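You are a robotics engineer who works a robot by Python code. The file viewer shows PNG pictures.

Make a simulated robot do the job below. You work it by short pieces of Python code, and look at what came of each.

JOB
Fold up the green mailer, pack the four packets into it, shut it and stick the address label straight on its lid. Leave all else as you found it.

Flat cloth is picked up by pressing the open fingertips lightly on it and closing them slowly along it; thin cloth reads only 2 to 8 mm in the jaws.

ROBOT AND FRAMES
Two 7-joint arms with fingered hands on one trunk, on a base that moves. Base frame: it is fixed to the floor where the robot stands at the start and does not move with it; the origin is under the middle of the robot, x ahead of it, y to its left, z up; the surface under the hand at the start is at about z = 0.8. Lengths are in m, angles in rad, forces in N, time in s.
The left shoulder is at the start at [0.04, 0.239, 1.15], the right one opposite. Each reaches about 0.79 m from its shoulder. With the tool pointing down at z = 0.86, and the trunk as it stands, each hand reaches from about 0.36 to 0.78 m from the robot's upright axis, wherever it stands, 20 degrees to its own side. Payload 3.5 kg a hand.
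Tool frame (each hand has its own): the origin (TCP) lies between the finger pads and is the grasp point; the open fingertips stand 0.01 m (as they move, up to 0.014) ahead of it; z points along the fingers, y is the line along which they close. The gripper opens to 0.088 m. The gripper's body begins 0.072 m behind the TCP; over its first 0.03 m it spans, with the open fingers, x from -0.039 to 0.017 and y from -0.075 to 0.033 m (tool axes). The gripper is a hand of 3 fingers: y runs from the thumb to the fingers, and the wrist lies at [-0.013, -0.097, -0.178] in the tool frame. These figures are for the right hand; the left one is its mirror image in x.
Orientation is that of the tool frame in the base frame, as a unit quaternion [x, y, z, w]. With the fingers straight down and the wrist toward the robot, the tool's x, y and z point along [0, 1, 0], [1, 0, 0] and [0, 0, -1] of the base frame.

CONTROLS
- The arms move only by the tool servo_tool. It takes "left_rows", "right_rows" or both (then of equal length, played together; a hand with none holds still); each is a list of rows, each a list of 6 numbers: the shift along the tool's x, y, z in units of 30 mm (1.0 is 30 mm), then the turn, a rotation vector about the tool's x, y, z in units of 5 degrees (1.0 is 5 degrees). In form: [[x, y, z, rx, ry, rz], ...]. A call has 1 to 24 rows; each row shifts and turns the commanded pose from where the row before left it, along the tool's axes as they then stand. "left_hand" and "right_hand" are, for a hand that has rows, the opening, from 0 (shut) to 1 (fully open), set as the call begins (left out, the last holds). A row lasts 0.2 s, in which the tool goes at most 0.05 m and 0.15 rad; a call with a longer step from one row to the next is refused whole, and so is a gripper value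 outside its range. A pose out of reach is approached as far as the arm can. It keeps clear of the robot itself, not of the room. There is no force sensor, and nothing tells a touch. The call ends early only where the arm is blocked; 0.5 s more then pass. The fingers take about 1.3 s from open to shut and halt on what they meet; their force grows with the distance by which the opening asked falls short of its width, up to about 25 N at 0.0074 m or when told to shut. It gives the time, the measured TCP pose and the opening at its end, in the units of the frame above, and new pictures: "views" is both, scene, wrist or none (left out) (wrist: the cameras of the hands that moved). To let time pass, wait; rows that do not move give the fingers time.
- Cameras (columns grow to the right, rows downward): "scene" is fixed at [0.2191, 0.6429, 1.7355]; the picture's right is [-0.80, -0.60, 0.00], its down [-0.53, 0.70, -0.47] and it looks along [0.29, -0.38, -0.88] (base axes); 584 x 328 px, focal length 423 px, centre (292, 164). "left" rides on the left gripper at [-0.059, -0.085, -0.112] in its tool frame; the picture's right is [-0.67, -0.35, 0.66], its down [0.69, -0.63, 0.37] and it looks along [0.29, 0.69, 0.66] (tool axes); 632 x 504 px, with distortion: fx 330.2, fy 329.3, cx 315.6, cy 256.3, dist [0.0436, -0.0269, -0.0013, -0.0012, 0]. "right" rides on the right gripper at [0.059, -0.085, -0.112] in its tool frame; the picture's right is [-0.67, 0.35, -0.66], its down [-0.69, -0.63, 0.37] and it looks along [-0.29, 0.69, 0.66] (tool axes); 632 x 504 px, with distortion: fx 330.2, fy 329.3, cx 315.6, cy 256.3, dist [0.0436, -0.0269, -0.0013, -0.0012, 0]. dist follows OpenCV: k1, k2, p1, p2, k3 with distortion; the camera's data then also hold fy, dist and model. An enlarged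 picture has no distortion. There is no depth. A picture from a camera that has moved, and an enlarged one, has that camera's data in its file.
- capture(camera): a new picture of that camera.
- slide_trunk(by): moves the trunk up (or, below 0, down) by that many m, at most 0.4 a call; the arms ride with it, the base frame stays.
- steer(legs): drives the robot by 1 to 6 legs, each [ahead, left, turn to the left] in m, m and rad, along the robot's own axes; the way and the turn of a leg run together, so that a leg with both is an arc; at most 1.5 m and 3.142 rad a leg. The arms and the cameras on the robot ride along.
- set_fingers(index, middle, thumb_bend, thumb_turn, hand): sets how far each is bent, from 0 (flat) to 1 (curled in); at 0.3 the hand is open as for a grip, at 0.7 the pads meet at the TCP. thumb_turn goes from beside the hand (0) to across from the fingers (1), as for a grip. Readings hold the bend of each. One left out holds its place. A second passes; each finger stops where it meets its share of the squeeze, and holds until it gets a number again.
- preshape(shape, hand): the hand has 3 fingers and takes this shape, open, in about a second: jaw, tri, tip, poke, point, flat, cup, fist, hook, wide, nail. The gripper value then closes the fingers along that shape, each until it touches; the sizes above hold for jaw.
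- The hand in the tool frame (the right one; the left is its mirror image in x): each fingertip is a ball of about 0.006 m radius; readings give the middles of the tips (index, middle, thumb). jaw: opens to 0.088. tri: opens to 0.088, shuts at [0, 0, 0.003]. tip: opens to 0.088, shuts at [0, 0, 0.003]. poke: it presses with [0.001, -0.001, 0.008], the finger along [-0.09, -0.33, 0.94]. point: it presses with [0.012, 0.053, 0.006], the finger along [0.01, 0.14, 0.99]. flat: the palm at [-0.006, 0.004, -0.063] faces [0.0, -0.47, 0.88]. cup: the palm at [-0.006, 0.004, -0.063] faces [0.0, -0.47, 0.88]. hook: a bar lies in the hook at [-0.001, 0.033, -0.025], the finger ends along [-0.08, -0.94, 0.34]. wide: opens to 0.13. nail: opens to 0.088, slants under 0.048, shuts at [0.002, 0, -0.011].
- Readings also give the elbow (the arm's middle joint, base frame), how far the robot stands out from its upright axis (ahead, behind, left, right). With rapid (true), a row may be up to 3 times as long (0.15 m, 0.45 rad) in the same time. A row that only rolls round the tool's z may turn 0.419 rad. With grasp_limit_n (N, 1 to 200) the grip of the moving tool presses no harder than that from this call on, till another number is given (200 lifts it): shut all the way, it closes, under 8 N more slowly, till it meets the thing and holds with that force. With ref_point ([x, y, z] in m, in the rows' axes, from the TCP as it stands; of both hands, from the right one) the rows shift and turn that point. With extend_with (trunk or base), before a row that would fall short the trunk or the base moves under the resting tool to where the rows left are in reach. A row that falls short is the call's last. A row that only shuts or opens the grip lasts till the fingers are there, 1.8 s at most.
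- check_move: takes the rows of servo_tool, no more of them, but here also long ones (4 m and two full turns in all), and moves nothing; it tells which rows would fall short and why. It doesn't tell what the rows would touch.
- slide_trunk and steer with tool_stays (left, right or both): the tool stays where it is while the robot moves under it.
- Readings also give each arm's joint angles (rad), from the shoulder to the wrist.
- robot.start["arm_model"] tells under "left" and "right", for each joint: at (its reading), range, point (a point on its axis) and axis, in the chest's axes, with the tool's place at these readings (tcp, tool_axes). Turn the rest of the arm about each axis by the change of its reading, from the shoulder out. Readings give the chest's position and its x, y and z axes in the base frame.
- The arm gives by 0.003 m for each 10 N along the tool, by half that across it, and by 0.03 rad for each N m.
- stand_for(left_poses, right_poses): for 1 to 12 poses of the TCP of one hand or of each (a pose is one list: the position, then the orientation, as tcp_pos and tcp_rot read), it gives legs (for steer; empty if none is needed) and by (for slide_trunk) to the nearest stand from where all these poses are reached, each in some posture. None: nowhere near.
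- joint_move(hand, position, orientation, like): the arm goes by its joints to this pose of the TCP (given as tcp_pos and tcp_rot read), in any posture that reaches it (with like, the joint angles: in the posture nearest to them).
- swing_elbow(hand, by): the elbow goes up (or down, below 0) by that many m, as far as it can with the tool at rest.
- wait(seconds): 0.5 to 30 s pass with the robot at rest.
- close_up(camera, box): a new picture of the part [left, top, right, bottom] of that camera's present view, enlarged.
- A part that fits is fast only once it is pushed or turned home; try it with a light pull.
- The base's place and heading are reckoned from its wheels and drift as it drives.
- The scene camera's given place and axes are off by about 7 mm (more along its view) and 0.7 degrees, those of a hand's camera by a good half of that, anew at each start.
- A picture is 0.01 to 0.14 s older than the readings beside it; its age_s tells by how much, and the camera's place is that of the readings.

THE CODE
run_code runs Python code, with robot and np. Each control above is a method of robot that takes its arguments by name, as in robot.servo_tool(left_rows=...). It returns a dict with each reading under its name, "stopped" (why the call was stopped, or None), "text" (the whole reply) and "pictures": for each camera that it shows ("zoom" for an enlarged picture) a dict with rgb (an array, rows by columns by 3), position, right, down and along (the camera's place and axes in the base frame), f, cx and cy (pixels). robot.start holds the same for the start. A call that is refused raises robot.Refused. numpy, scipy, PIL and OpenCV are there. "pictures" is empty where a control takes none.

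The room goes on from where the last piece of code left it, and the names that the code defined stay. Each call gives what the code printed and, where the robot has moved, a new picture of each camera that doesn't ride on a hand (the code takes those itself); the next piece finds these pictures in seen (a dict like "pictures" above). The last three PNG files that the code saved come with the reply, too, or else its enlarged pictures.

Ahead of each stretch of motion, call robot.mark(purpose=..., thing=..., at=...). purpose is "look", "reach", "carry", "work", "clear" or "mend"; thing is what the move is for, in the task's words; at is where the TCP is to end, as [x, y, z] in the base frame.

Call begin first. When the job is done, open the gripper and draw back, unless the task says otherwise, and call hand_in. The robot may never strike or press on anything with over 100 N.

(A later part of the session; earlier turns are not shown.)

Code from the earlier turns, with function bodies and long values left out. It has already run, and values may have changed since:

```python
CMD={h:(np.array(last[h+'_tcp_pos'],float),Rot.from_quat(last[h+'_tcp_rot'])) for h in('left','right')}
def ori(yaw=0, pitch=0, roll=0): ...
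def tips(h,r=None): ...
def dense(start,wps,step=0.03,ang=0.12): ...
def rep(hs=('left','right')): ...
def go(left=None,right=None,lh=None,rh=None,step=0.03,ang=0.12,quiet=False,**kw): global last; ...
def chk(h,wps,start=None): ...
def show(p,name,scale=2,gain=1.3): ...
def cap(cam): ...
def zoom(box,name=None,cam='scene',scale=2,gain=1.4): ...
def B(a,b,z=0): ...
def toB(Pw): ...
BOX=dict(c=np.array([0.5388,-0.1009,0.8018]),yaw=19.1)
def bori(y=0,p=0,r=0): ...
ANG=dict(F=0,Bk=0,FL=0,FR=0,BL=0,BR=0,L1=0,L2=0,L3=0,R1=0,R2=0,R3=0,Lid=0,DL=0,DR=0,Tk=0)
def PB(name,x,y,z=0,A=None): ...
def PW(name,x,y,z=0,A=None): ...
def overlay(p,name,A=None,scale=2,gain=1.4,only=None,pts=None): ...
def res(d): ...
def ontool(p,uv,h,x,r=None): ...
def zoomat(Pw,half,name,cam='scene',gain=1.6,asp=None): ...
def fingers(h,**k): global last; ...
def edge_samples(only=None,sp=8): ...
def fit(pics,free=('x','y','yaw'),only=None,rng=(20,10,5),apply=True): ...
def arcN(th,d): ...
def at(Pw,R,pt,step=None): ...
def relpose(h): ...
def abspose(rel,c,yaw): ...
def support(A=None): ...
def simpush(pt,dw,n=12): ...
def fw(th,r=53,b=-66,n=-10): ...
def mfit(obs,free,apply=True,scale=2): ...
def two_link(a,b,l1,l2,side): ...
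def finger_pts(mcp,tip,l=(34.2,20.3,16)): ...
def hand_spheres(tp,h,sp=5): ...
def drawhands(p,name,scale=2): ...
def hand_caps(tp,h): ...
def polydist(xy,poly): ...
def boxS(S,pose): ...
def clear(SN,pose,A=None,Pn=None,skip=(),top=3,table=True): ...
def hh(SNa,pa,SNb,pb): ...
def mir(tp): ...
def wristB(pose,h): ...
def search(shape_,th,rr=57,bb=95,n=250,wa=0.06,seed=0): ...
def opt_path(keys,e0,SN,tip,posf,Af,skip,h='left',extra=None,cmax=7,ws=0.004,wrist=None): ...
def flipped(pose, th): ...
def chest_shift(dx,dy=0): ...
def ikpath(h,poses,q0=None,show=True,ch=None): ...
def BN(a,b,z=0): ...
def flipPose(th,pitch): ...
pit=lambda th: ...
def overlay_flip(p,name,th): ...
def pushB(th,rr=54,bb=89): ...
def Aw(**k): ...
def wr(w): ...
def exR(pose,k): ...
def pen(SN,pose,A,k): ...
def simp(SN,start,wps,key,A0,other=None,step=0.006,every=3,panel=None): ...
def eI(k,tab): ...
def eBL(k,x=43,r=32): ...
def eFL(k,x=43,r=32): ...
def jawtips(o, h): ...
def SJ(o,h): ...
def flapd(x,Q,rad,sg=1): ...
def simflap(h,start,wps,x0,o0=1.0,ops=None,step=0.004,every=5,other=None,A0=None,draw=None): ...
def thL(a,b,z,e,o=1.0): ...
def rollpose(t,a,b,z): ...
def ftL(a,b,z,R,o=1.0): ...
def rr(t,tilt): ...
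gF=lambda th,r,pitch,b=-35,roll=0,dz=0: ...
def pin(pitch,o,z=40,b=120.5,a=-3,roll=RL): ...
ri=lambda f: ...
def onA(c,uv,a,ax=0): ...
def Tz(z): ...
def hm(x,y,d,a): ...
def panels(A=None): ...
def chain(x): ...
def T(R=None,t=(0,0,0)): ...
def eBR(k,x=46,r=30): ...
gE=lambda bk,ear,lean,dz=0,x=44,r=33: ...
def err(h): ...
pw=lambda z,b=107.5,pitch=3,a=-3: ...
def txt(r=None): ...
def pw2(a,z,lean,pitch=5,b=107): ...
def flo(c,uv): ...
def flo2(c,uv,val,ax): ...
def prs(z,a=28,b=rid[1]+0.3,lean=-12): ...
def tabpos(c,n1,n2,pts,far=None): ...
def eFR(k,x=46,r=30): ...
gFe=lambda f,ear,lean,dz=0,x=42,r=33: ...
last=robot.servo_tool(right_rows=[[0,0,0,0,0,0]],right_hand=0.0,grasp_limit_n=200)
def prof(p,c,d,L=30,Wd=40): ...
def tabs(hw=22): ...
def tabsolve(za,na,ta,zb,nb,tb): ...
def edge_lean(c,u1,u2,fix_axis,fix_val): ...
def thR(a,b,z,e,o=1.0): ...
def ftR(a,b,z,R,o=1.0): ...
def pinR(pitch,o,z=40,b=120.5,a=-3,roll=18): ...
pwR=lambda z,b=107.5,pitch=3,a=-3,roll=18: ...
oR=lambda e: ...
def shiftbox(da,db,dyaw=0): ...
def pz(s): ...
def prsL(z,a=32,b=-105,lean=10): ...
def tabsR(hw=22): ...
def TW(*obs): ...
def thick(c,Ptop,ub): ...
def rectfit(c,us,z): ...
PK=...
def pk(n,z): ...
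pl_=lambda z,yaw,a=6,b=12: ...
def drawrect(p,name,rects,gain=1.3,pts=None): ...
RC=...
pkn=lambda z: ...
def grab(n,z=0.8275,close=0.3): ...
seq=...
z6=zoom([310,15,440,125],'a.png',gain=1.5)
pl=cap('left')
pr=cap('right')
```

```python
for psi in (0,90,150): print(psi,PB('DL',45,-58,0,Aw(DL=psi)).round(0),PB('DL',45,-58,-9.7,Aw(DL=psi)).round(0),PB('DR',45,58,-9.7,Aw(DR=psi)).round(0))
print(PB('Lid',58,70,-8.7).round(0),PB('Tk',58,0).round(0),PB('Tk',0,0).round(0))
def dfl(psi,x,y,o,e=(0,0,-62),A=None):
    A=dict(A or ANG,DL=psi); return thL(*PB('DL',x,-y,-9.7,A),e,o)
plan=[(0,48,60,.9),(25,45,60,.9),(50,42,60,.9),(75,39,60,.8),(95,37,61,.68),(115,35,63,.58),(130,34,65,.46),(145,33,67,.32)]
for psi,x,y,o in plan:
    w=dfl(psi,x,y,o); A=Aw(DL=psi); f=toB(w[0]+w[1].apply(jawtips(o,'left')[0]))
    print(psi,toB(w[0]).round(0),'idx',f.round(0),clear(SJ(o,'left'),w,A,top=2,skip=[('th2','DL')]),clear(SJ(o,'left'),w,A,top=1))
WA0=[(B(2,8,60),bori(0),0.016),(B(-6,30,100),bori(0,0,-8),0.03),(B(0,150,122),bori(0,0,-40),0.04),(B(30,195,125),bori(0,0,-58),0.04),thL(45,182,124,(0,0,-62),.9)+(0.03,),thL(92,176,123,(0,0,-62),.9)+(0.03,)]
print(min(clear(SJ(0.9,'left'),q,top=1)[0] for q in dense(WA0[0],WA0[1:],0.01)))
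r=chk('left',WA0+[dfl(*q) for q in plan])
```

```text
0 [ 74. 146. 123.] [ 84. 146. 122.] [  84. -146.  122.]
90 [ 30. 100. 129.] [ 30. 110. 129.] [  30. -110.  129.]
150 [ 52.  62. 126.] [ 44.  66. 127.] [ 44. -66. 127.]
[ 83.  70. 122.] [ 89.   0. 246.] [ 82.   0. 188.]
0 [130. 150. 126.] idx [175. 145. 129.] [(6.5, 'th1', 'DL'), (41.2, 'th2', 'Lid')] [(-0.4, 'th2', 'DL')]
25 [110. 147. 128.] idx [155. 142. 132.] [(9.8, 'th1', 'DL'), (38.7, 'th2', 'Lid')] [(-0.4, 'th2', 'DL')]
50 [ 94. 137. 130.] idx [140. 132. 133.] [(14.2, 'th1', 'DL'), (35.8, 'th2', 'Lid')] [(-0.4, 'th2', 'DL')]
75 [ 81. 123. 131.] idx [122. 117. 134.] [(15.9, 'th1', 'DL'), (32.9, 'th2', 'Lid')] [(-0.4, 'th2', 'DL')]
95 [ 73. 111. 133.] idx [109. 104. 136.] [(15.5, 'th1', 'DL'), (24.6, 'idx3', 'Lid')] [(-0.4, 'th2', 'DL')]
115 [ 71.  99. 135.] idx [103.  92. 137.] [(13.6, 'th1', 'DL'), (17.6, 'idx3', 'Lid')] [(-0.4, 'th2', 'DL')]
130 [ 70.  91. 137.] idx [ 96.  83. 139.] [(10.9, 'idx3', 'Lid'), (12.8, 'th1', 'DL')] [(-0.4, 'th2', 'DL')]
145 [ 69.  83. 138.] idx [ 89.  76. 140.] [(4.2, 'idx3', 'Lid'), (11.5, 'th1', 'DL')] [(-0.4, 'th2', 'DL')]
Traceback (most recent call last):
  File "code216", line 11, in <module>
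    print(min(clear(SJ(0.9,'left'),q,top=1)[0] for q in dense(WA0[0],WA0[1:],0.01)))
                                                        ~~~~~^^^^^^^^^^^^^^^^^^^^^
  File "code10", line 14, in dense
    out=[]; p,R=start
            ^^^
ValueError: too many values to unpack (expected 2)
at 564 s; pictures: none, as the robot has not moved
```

```python
import inspect
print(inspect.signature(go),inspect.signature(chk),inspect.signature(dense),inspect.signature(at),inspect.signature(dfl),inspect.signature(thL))
print(WA0)
rep()
ps=cap('scene'); overlay(ps,'s.png')
pl=cap('left'); show(pl,'l.png',2,1.4)
pr=cap('right'); overlay(pr,'r.png')
for k,(M,poly) in panels().items(): print(k,[tuple(np.round(p,1)) for p in poly], M[:3,3].round(1))
```

```text
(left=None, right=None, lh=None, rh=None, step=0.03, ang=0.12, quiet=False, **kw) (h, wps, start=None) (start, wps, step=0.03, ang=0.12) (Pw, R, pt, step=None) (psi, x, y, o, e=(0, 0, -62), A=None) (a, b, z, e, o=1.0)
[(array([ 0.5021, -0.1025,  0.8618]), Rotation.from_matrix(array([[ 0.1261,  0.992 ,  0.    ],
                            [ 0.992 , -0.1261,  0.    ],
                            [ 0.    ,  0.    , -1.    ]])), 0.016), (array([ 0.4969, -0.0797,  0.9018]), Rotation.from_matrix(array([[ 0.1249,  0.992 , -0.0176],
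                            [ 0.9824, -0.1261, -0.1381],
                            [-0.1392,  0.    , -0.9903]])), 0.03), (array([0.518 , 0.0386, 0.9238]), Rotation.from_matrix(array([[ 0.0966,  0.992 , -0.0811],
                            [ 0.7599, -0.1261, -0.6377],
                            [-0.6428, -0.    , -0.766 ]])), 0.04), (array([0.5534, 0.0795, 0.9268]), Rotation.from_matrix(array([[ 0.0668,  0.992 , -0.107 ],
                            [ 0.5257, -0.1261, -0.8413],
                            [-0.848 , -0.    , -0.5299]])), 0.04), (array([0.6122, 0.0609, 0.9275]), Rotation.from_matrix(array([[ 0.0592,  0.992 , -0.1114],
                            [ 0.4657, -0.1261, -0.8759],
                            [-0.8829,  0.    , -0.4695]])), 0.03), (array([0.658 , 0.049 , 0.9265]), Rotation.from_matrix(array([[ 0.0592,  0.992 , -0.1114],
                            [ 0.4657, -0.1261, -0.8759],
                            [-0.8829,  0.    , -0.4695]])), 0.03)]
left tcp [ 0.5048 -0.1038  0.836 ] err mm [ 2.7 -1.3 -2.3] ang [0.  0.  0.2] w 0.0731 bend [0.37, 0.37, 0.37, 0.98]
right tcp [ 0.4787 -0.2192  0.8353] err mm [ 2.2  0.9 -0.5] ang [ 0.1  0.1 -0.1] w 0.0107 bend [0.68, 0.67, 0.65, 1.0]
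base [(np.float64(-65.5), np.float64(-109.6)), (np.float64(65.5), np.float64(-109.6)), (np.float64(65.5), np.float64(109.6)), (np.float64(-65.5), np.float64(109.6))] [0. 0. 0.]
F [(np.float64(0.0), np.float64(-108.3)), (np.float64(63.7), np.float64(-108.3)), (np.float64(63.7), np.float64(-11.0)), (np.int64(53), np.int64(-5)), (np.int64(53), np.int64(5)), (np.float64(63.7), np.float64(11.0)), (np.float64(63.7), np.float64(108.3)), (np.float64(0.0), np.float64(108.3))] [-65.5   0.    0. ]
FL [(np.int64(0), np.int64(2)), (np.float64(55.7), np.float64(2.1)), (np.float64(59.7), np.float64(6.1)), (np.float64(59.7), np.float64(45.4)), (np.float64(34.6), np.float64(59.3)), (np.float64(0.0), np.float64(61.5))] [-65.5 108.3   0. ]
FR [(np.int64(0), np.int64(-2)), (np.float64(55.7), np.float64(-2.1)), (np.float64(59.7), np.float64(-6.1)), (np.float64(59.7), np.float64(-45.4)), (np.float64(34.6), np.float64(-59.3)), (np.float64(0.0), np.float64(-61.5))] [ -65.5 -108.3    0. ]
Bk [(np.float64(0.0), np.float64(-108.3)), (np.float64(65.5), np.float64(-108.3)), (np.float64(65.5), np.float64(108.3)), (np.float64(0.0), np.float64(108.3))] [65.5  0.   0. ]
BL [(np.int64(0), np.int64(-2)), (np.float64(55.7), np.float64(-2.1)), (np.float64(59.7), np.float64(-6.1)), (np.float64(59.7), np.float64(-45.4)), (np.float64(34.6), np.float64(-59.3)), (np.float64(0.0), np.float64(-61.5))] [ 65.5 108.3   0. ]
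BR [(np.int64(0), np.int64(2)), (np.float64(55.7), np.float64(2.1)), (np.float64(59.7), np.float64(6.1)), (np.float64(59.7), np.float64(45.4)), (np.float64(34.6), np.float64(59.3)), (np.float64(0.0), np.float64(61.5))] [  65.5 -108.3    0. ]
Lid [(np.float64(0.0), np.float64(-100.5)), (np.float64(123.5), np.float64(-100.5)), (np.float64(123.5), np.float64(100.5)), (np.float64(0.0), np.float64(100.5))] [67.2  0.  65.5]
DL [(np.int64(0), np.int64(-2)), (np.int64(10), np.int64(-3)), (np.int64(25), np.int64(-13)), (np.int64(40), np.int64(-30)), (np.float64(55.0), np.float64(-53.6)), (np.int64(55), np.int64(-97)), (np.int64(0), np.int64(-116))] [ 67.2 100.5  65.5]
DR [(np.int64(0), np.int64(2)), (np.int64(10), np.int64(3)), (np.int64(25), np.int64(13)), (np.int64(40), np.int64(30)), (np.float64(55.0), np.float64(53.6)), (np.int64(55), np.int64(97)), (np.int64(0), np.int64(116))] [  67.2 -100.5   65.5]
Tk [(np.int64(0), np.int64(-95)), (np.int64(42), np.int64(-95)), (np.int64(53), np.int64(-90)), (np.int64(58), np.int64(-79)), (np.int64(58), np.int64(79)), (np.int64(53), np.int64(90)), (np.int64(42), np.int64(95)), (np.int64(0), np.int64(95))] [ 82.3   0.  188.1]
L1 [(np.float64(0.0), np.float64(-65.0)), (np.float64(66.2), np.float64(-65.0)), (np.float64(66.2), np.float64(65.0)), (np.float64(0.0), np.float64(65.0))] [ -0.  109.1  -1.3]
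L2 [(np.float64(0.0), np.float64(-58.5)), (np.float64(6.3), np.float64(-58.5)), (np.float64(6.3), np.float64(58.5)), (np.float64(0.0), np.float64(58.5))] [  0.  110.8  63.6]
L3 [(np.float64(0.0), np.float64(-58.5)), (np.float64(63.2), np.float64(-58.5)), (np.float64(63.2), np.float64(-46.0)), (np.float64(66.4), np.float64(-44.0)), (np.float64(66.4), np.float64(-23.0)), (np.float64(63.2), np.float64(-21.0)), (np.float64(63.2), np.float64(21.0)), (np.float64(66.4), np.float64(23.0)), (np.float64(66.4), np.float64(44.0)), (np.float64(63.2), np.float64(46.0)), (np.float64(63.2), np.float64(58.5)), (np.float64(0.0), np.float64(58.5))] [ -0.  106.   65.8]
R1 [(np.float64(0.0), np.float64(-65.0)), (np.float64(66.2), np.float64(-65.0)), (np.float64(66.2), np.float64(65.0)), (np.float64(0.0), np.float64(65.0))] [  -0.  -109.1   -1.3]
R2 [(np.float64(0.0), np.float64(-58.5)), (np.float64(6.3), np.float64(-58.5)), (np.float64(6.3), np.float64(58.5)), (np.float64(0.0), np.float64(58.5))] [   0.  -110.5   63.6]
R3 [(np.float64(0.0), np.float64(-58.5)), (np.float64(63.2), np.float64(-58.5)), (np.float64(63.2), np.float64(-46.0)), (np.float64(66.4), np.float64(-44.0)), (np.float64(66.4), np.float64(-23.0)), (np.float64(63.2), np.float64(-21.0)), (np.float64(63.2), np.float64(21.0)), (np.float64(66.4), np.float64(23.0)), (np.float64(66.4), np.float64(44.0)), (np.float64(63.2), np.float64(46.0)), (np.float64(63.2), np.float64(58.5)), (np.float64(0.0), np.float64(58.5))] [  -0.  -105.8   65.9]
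at 564 s; pictures: s.png, l.png, r.png
```

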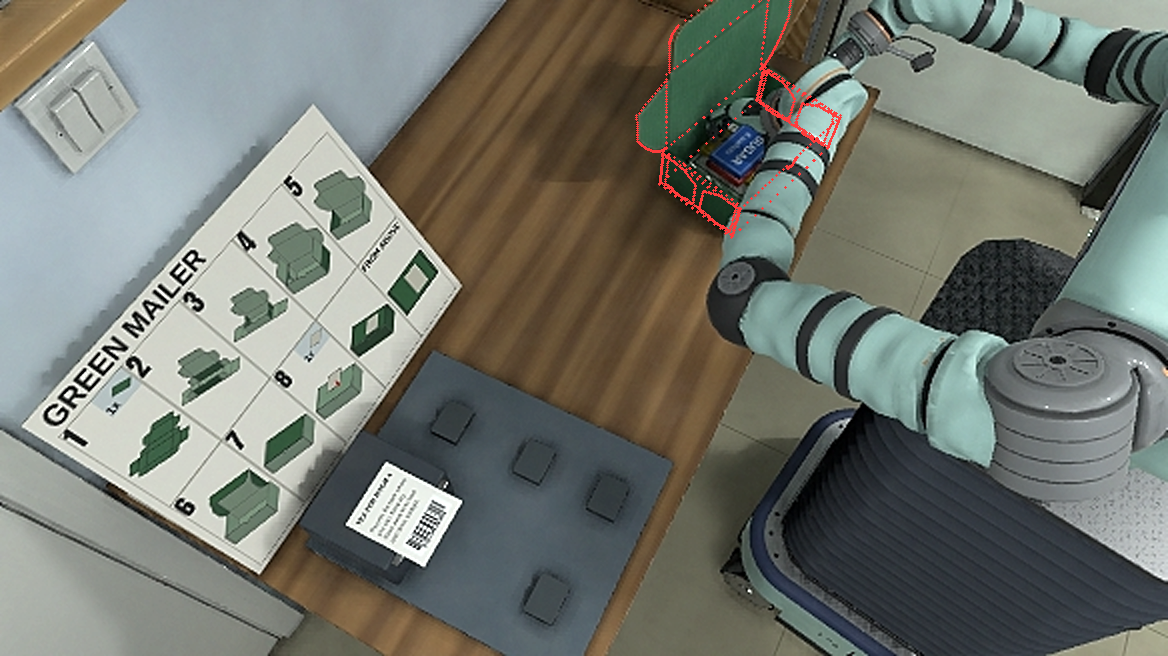

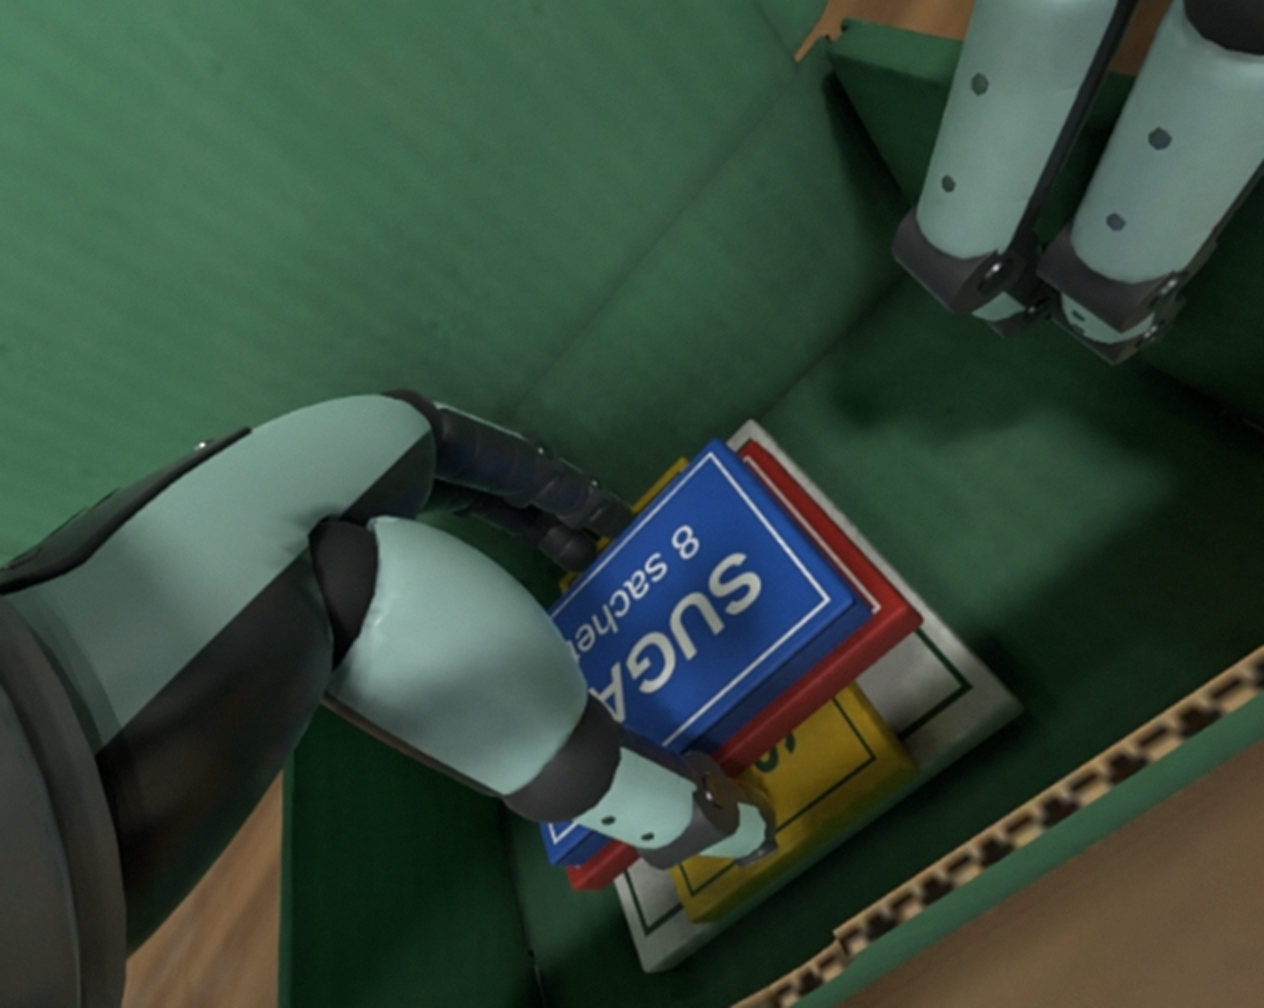

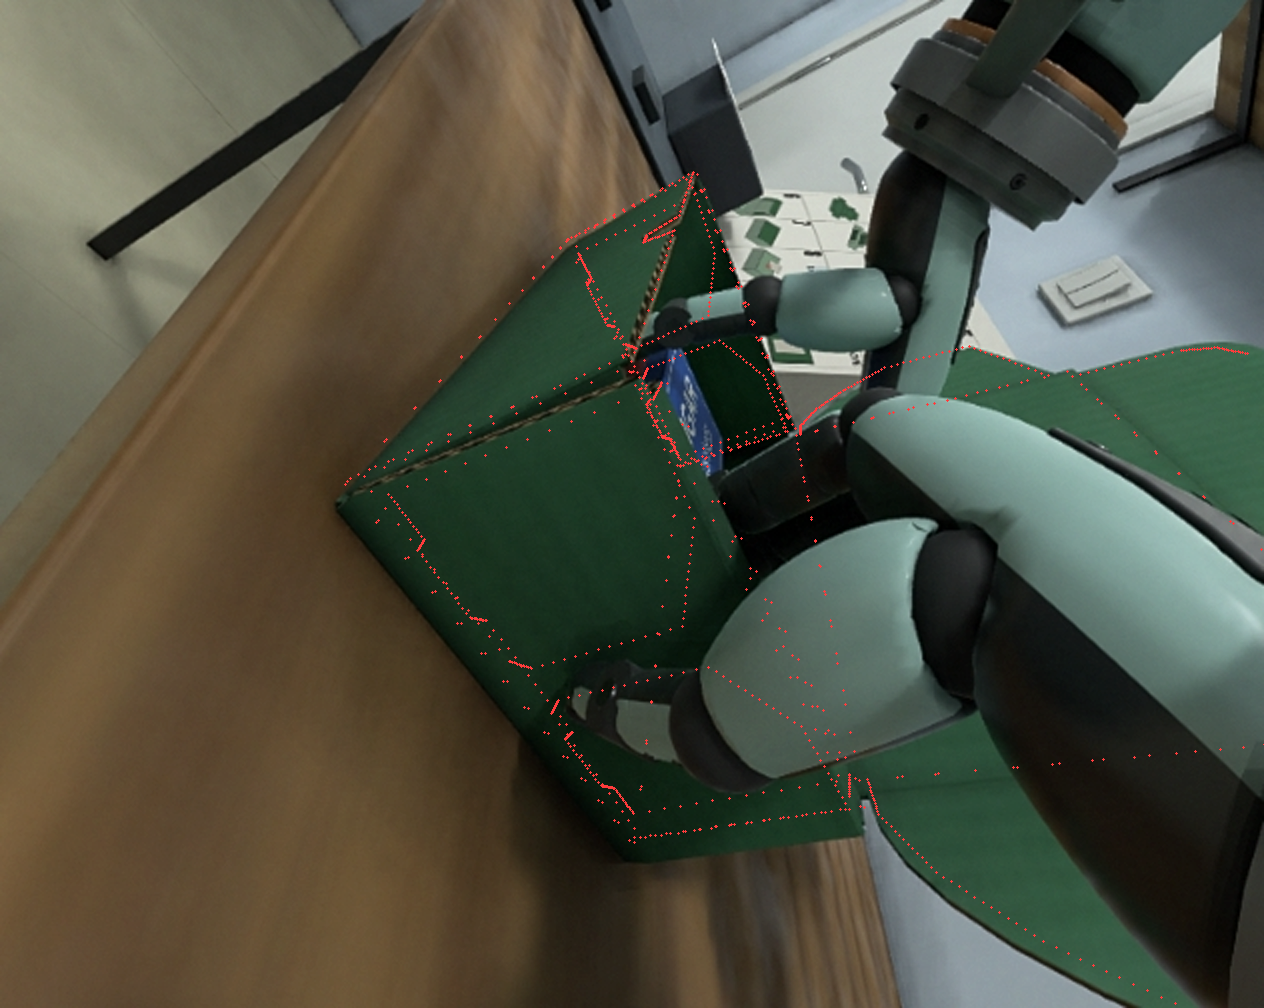

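```python
zoom([120,60,240,135],'z1.png',gain=1.2)
zoom([80,195,200,290],'z2.png',gain=1.2)
plan=[(0,48,60,.9),(25,45,60,.9),(50,42,60,.9),(75,39,60,.8),(95,37,61,.68),(115,35,63,.58),(130,34,65,.46),(145,33,67,.32)]
WD=[dfl(*p) for p in plan]
for w in WD: print(toB(w[0]).round(1))
print(chk('left',WA0+WD[:4]))
st=CMD['left']
P=dense(st[:2],[w[:2] for w in WA0],0.01,0.06)
for i,p in enumerate(P):
    if i%2==0: print(i,toB(p[0]).round(),clear(SJ(0.83,'left'),p,top=2),hh(SJ(0.83,'left'),p,SJ(0.1,'right'),CMD['right']))
```

```text
[129.8 150.5 125.5]
[110.  147.4 128. ]
[ 94.4 136.9 129.9]
[ 80.9 122.9 131.4]
[ 73.4 110.7 133.1]
[ 71.2  98.7 135. ]
[ 69.8  90.5 136.6]
[ 69.4  83.4 137.8]
every row is in reach
left fingertips at the last pose, as now bent (base frame): [[0.637, -0.01, 0.936], [0.638, -0.002, 0.925], [0.553, 0.004, 0.932]]
{'stopped': None, 'text': 'every row is in reach\nleft fingertips at the last pose, as now bent (base frame): [[0.637, -0.01, 0.936], [0.638, -0.002, 0.925], [0.553, 0.004, 0.932]]', 'every row is in reach': '', 'left fingertips at the last pose, as now bent (base frame)': [[0.637, -0.01, 0.936], [0.638, -0.002, 0.925], [0.553, 0.004, 0.932]], 'pictures': {}}
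0 [ 2.  8. 44.] [(11.9, 'idx2', 'Bk'), (13.3, 'idx2', 'Lid')] (72.1, 'cam', 'palm')
2 [ 2.  8. 60.] [(12.8, 'idx2', 'Lid'), (13.2, 'idx2', 'Bk')] (81.8, 'cam', 'palm')
4 [-1. 17. 76.] [(17.1, 'th2', 'F'), (17.9, 'idx2', 'Lid')] (93.9, 'th2', 'idx1')
6 [-4. 26. 92.] [(23.1, 'idx2', 'Lid'), (24.4, 'th2', 'F')] (105.1, 'th2', 'idx1')
8 [ -6.  39. 102.] [(25.4, 'idx2', 'Lid'), (32.0, 'th2', 'F')] (120.3, 'th2', 'idx1')
10 [ -5.  58. 105.] [(25.0, 'idx2', 'Lid'), (35.4, 'th2', 'F')] (138.3, 'th2', 'idx1')
12 [ -4.  76. 108.] [(24.5, 'idx2', 'Lid'), (27.5, 'mid2', 'DL')] (156.3, 'th2', 'idx1')
14 [ -3.  95. 112.] [(24.0, 'idx2', 'Lid'), (24.4, 'idx2', 'DL')] (174.5, 'th2', 'idx1')
16 [ -2. 113. 115.] [(23.4, 'idx2', 'DL'), (26.6, 'idx2', 'Lid')] (192.8, 'th2', 'idx1')
18 [ -1. 132. 119.] [(22.9, 'idx2', 'DL'), (34.3, 'idx3', 'Lid')] (211.1, 'th2', 'idx1')
20 [ -0. 150. 122.] [(22.4, 'idx2', 'DL'), (47.4, 'idx3', 'Lid')] (229.5, 'th2', 'idx1')
22 [ 10. 165. 123.] [(16.1, 'idx3', 'DL'), (56.1, 'idx3', 'Lid')] (243.4, 'th2', 'idx1')
24 [ 20. 180. 124.] [(16.0, 'idx3', 'DL'), (68.3, 'idx3', 'Lid')] (257.8, 'th2', 'idx1')
26 [ 30. 195. 125.] [(27.7, 'idx3', 'DL'), (82.6, 'idx3', 'Lid')] (272.6, 'th2', 'idx1')
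28 [ 47. 192. 125.] [(26.8, 'idx3', 'DL'), (80.3, 'idx3', 'Lid')] (270.6, 'th2', 'idx1')
30 [ 65. 189. 125.] [(34.0, 'idx3', 'DL'), (81.4, 'idx3', 'Lid')] (269.3, 'th2', 'mid1')
32 [ 82. 186. 126.] [(37.0, 'th2', 'DL'), (82.1, 'th2', 'Lid')] (268.6, 'th2', 'mid1')
34 [100. 183. 125.] [(22.5, 'th2', 'DL'), (74.1, 'th2', 'Lid')] (269.3, 'th2', 'mid1')
36 [119. 180. 125.] [(14.9, 'th2', 'DL'), (69.9, 'th2', 'Lid')] (271.8, 'th2', 'mid1')
38 [138. 178. 125.] [(19.4, 'th2', 'DL'), (69.6, 'th2', 'Lid')] (275.5, 'th2', 'mid1')
at 564 s; pictures: scene, z1.png, z2.png
```

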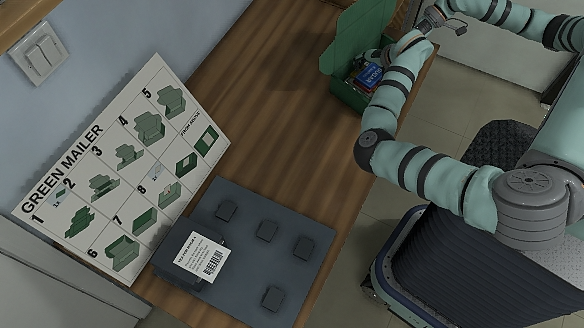

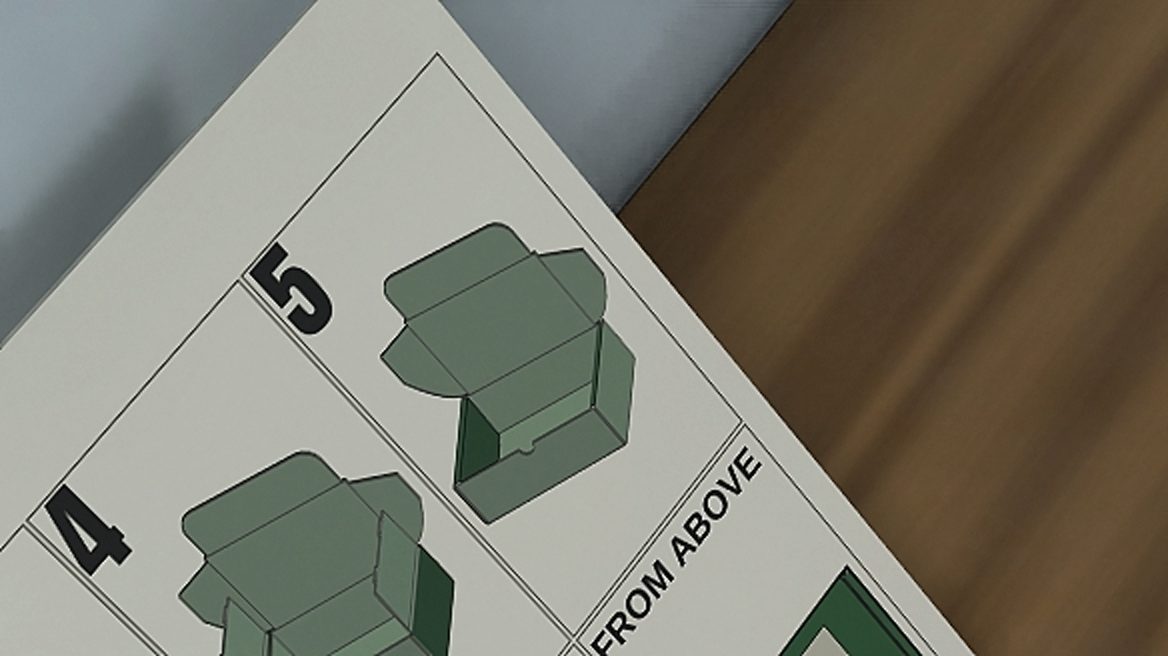

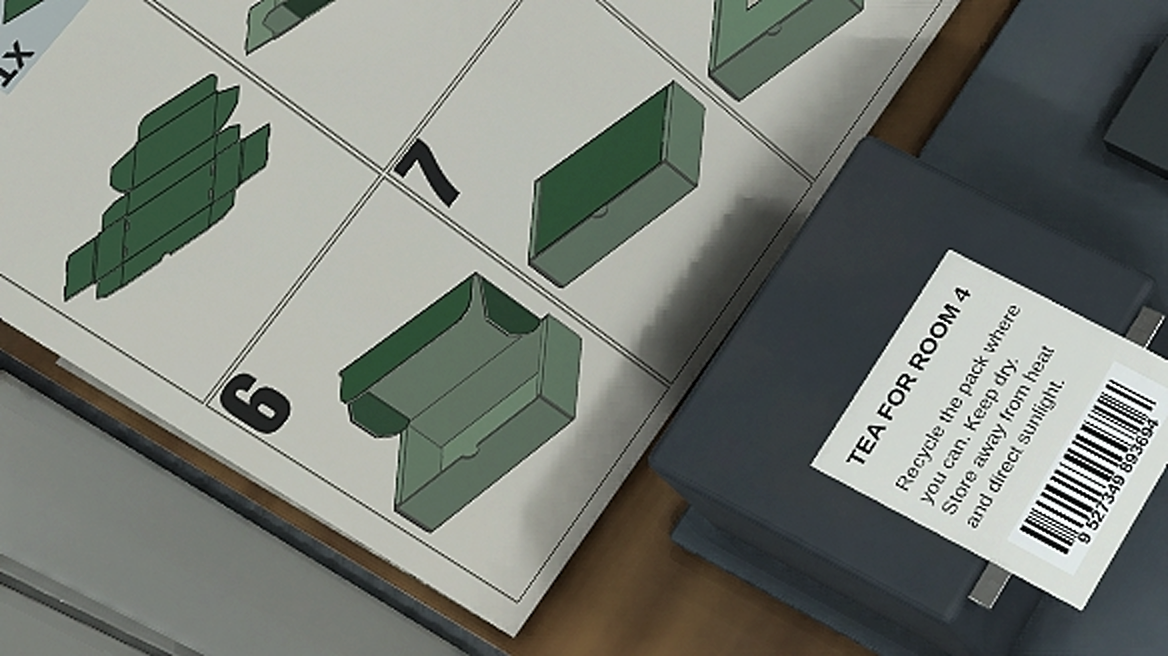

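```python
robot.mark(purpose='reach',thing="green mailer's left lid flap",at=[float(v) for v in WA0[-1][0]])
pr0,Rr0=CMD['right'][:2]
go(left=WA0,right=[(pr0,Rr0,0.002),(pr0-np.array([0,0,0.0001]),Rr0,0.002),(pr0-np.array([0,0,0.0045]),Rr0,0.001)],lh=0.61,rh=0.0,grasp_limit_n=22)
rep()
print(toB(tips('left')).round(1) if True else '')
ps=cap('scene'); overlay(ps,'s.png')
pl=cap('left'); overlay(pl,'l.png')
pr=cap('right'); overlay(pr,'r.png')
```

```text
left tcp [0.66   0.0488 0.9289] err mm [ 2.  -0.2  2.4] ang [0.1 0.1 0.2] w 0.0806 bend [0.33, 0.34, 0.33, 0.98]
right tcp [ 0.4776 -0.2192  0.8339] err mm [1.1 0.9 2.5] ang [0.  0.1 0. ] w 0.0076 bend [0.7, 0.68, 0.67, 1.0]
left tcp [0.66   0.0488 0.9289] err mm [ 2.  -0.2  2.4] ang [0.1 0.1 0.2] w 0.0806 bend [0.33, 0.34, 0.33, 0.98]
right tcp [ 0.4776 -0.2192  0.8339] err mm [1.1 0.9 2.5] ang [0.  0.1 0. ] w 0.0076 bend [0.7, 0.68, 0.67, 1.0]
[[184.8 172.1 129.1]
 [185.2 180.3 117.7]
 [ 94.2 176.2 125.8]]
at 568 s; pictures: scene, s.png, l.png, r.png
```

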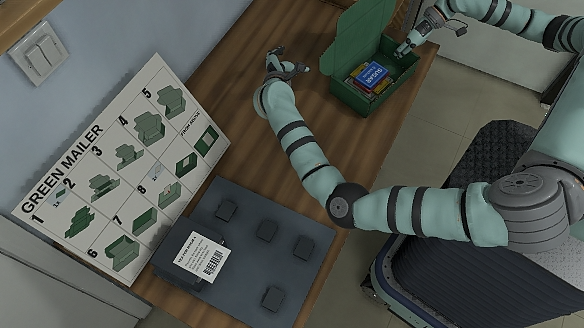

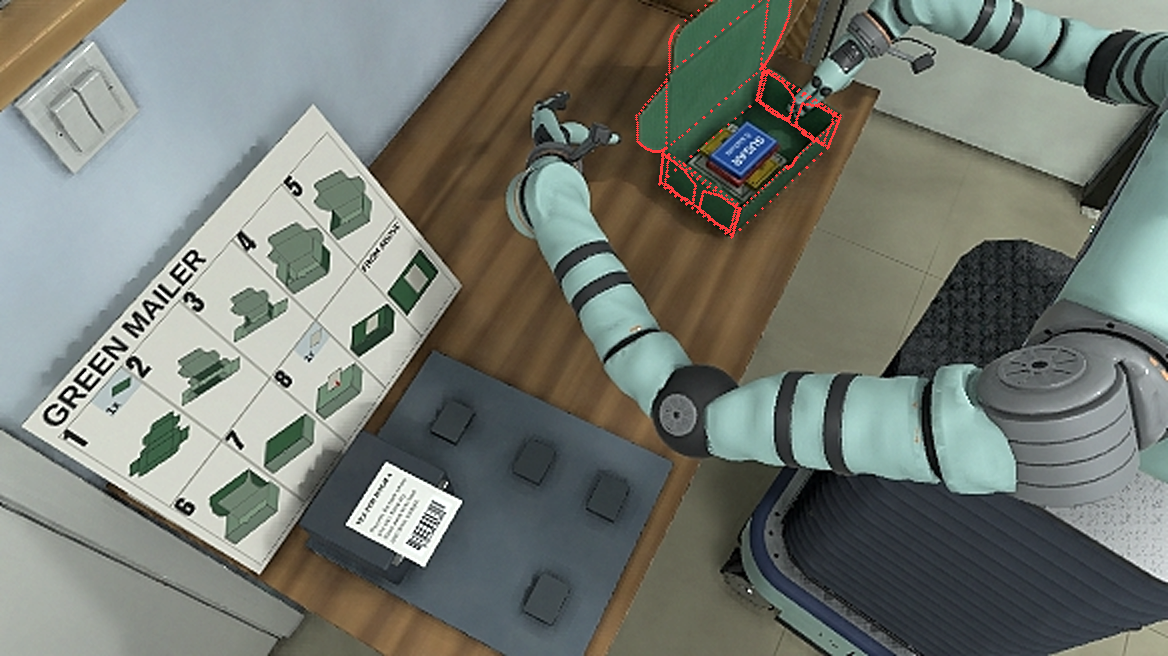

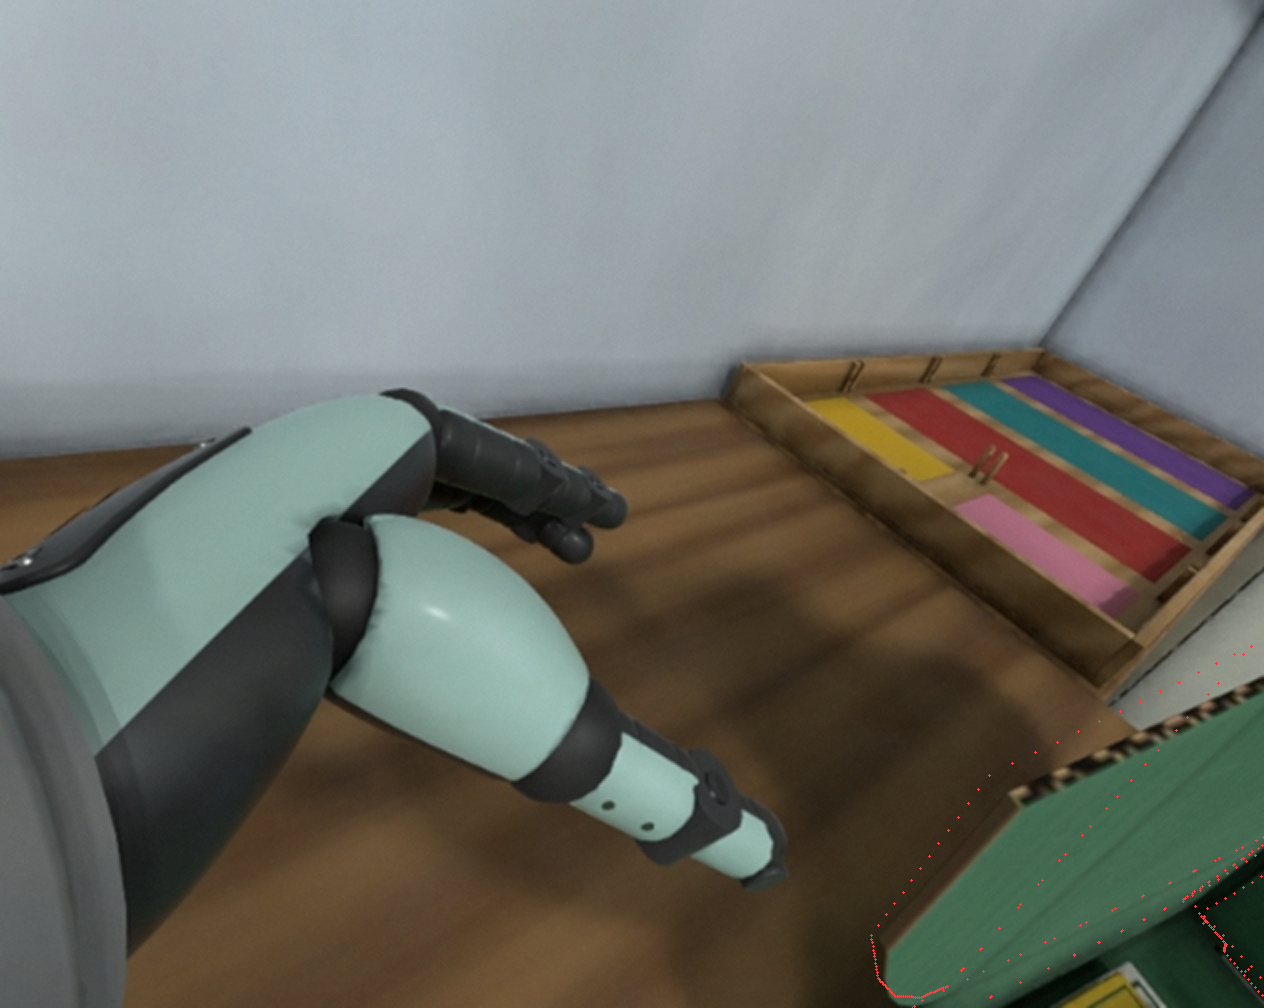

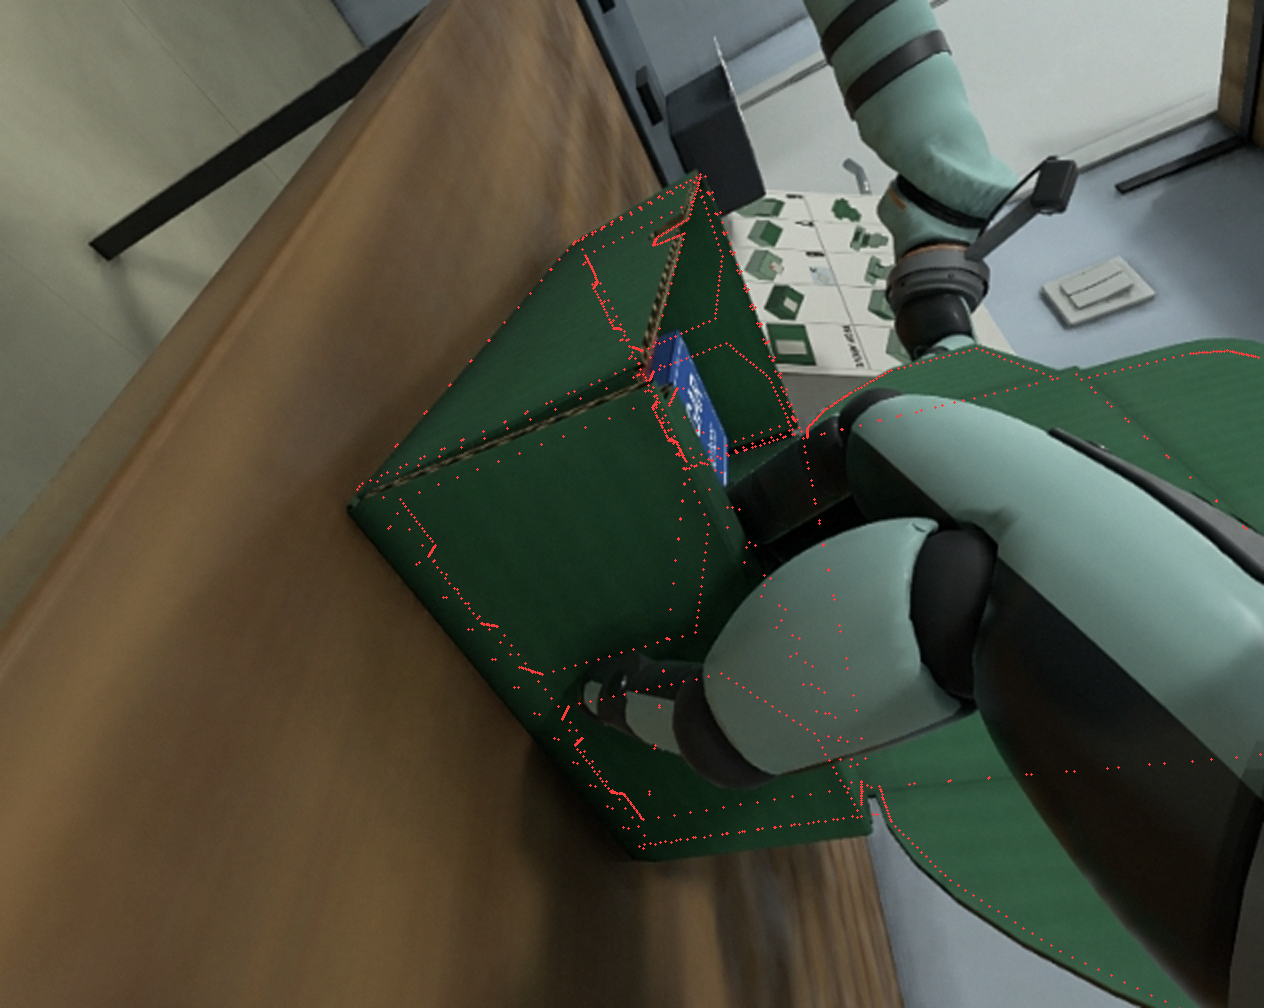

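```python
pz=zoom([290,0,500,118],'z1.png',gain=1.8); overlay(pz,'z2.png',gain=1.8)
```

```text
at 568 s; pictures: z1.png, z2.png
```

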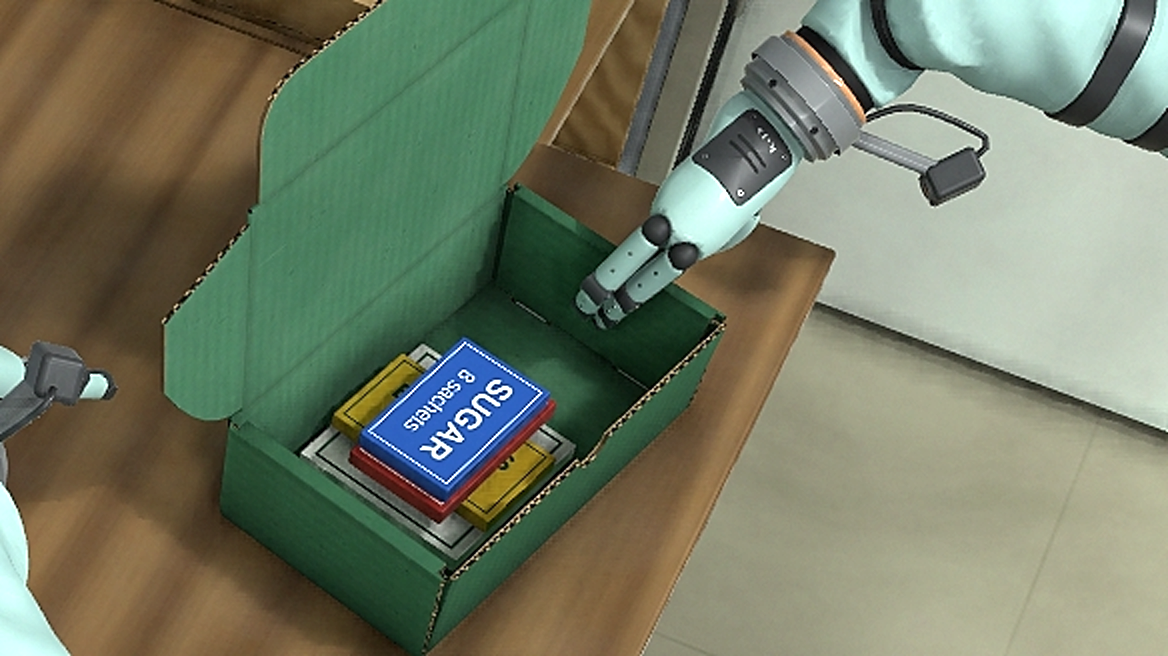

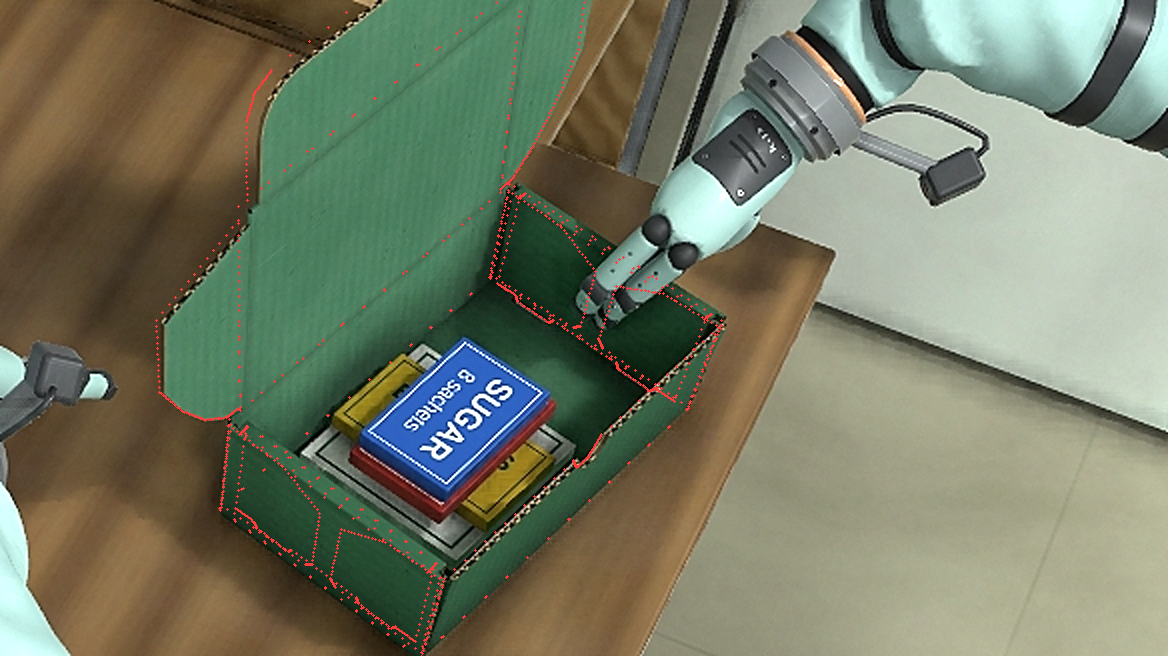

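```python
mfit([(pz,'L1',(0,-65,-1.35),(221,511)),(pz,'L1',(66.2,-65),(230,424)),(pz,'F',(63.7,108.3,-1.3),(451,577)),(pz,'F',(63.7,-108.3,-1.3),(722,325)),
      (pz,'base',(47.1,-102.3),(512,298)),(pz,'base',(20.5,-102.3),(549,323)),(pz,'DL',(55,-97,-1.3),(165,322)),(pz,'Lid',(123.5,100.5,-1.3),(250,209))],['x','y','yaw','Lid'])
print(BOX)
WD=[dfl(*p) for p in plan]
for p,w in zip(plan,WD):
    A=Aw(DL=p[0]); print(p,toB(w[0]).round(1),clear(SJ(0.9 if p[0]<100 else p[3],'left'),w,A,top=4))
print([PB('DL',p[1],-p[2],-9.7,Aw(DL=p[0])).round(1) for p in plan])
```

```text
{'x': 0.2, 'y': -2.4, 'yaw': 0.8, 'Lid': -3.0} res mm 170.1
{'c': array([ 0.4992, -0.1126,  0.8018]), 'yaw': -6.493112026128623}
(0, 48, 60, 0.9) [127.2 150.5 126.2] [(-0.4, 'th2', 'DL'), (41.2, 'th2', 'Lid'), (64.3, 'th2', 'L1'), (65.1, 'th2', 'Bk')]
(25, 45, 60, 0.9) [107.3 147.4 127.8] [(-0.4, 'th2', 'DL'), (38.7, 'th2', 'Lid'), (61.6, 'th2', 'L2'), (62.2, 'th2', 'L1')]
(50, 42, 60, 0.9) [ 91.7 136.9 129. ] [(-0.4, 'th2', 'DL'), (35.8, 'th2', 'Lid'), (58.1, 'th2', 'L2'), (59.1, 'th2', 'L1')]
(75, 39, 60, 0.8) [ 78.2 122.9 130.1] [(-0.6, 'th2', 'DL'), (37.1, 'th2', 'Lid'), (55.5, 'th2', 'L2'), (56.8, 'th2', 'L1')]
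(95, 37, 61, 0.68) [ 70.6 110.7 131.7] [(2.2, 'th2', 'DL'), (34.8, 'idx3', 'Lid'), (55.5, 'th2', 'L2'), (57.0, 'th2', 'L3')]
(115, 35, 63, 0.58) [ 68.3  98.7 133.7] [(-0.4, 'th2', 'DL'), (18.1, 'idx3', 'Lid'), (46.1, 'idx1', 'Tk'), (57.3, 'th2', 'L2')]
(130, 34, 65, 0.46) [ 66.9  90.5 135.5] [(-0.4, 'th2', 'DL'), (11.3, 'idx3', 'Lid'), (38.3, 'idx1', 'Tk'), (57.5, 'mid3', 'Bk')]
(145, 33, 67, 0.32) [ 66.4  83.4 136.9] [(-0.4, 'th2', 'DL'), (4.6, 'idx3', 'Lid'), (32.4, 'idx1', 'Tk'), (57.0, 'mid3', 'Bk')]
[array([ 81.6, 148.5, 124.5]), array([ 61.7, 145.4, 126.1]), array([ 46.1, 134.9, 127.3]), array([ 36.9, 120. , 128.1]), array([ 34.4, 106.9, 129.2]), array([ 36.4,  94.5, 131.1]), array([ 40.1,  86.1, 132.8]), array([ 45.7,  79. , 134.4])]
at 568 s; pictures: none, as the robot has not moved
```

```python
print(PB('F',63.7,108.3))
mfit([(pz,'L1',(0,-65,-1.35),(221,511)),(pz,'L1',(66.2,-65),(230,424)),(pz,'F',(63.7,-108.3,-1.3),(451,577)),(pz,'F',(63.7,108.3,-1.3),(722,325)),
      (pz,'base',(47.1,-102.3),(512,298)),(pz,'base',(20.5,-102.3),(549,323)),(pz,'DL',(55,-97,-1.3),(165,322)),(pz,'Lid',(123.5,100.5,-1.3),(250,209))],['x','y','yaw','Lid'])
print(BOX); overlay(pz,'z2.png',gain=1.8); overlay(pr,'r.png'); overlay(pl,'l.png')
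```

```text
[ -66.5363 -108.3      63.6916]
{'x': -0.0, 'y': 0.5, 'yaw': -0.4, 'Lid': -2.6} res mm 1.5
{'c': array([ 0.4992, -0.1121,  0.8018]), 'yaw': -6.933372474857012}
at 568 s; pictures: z2.png, r.png, l.png
```

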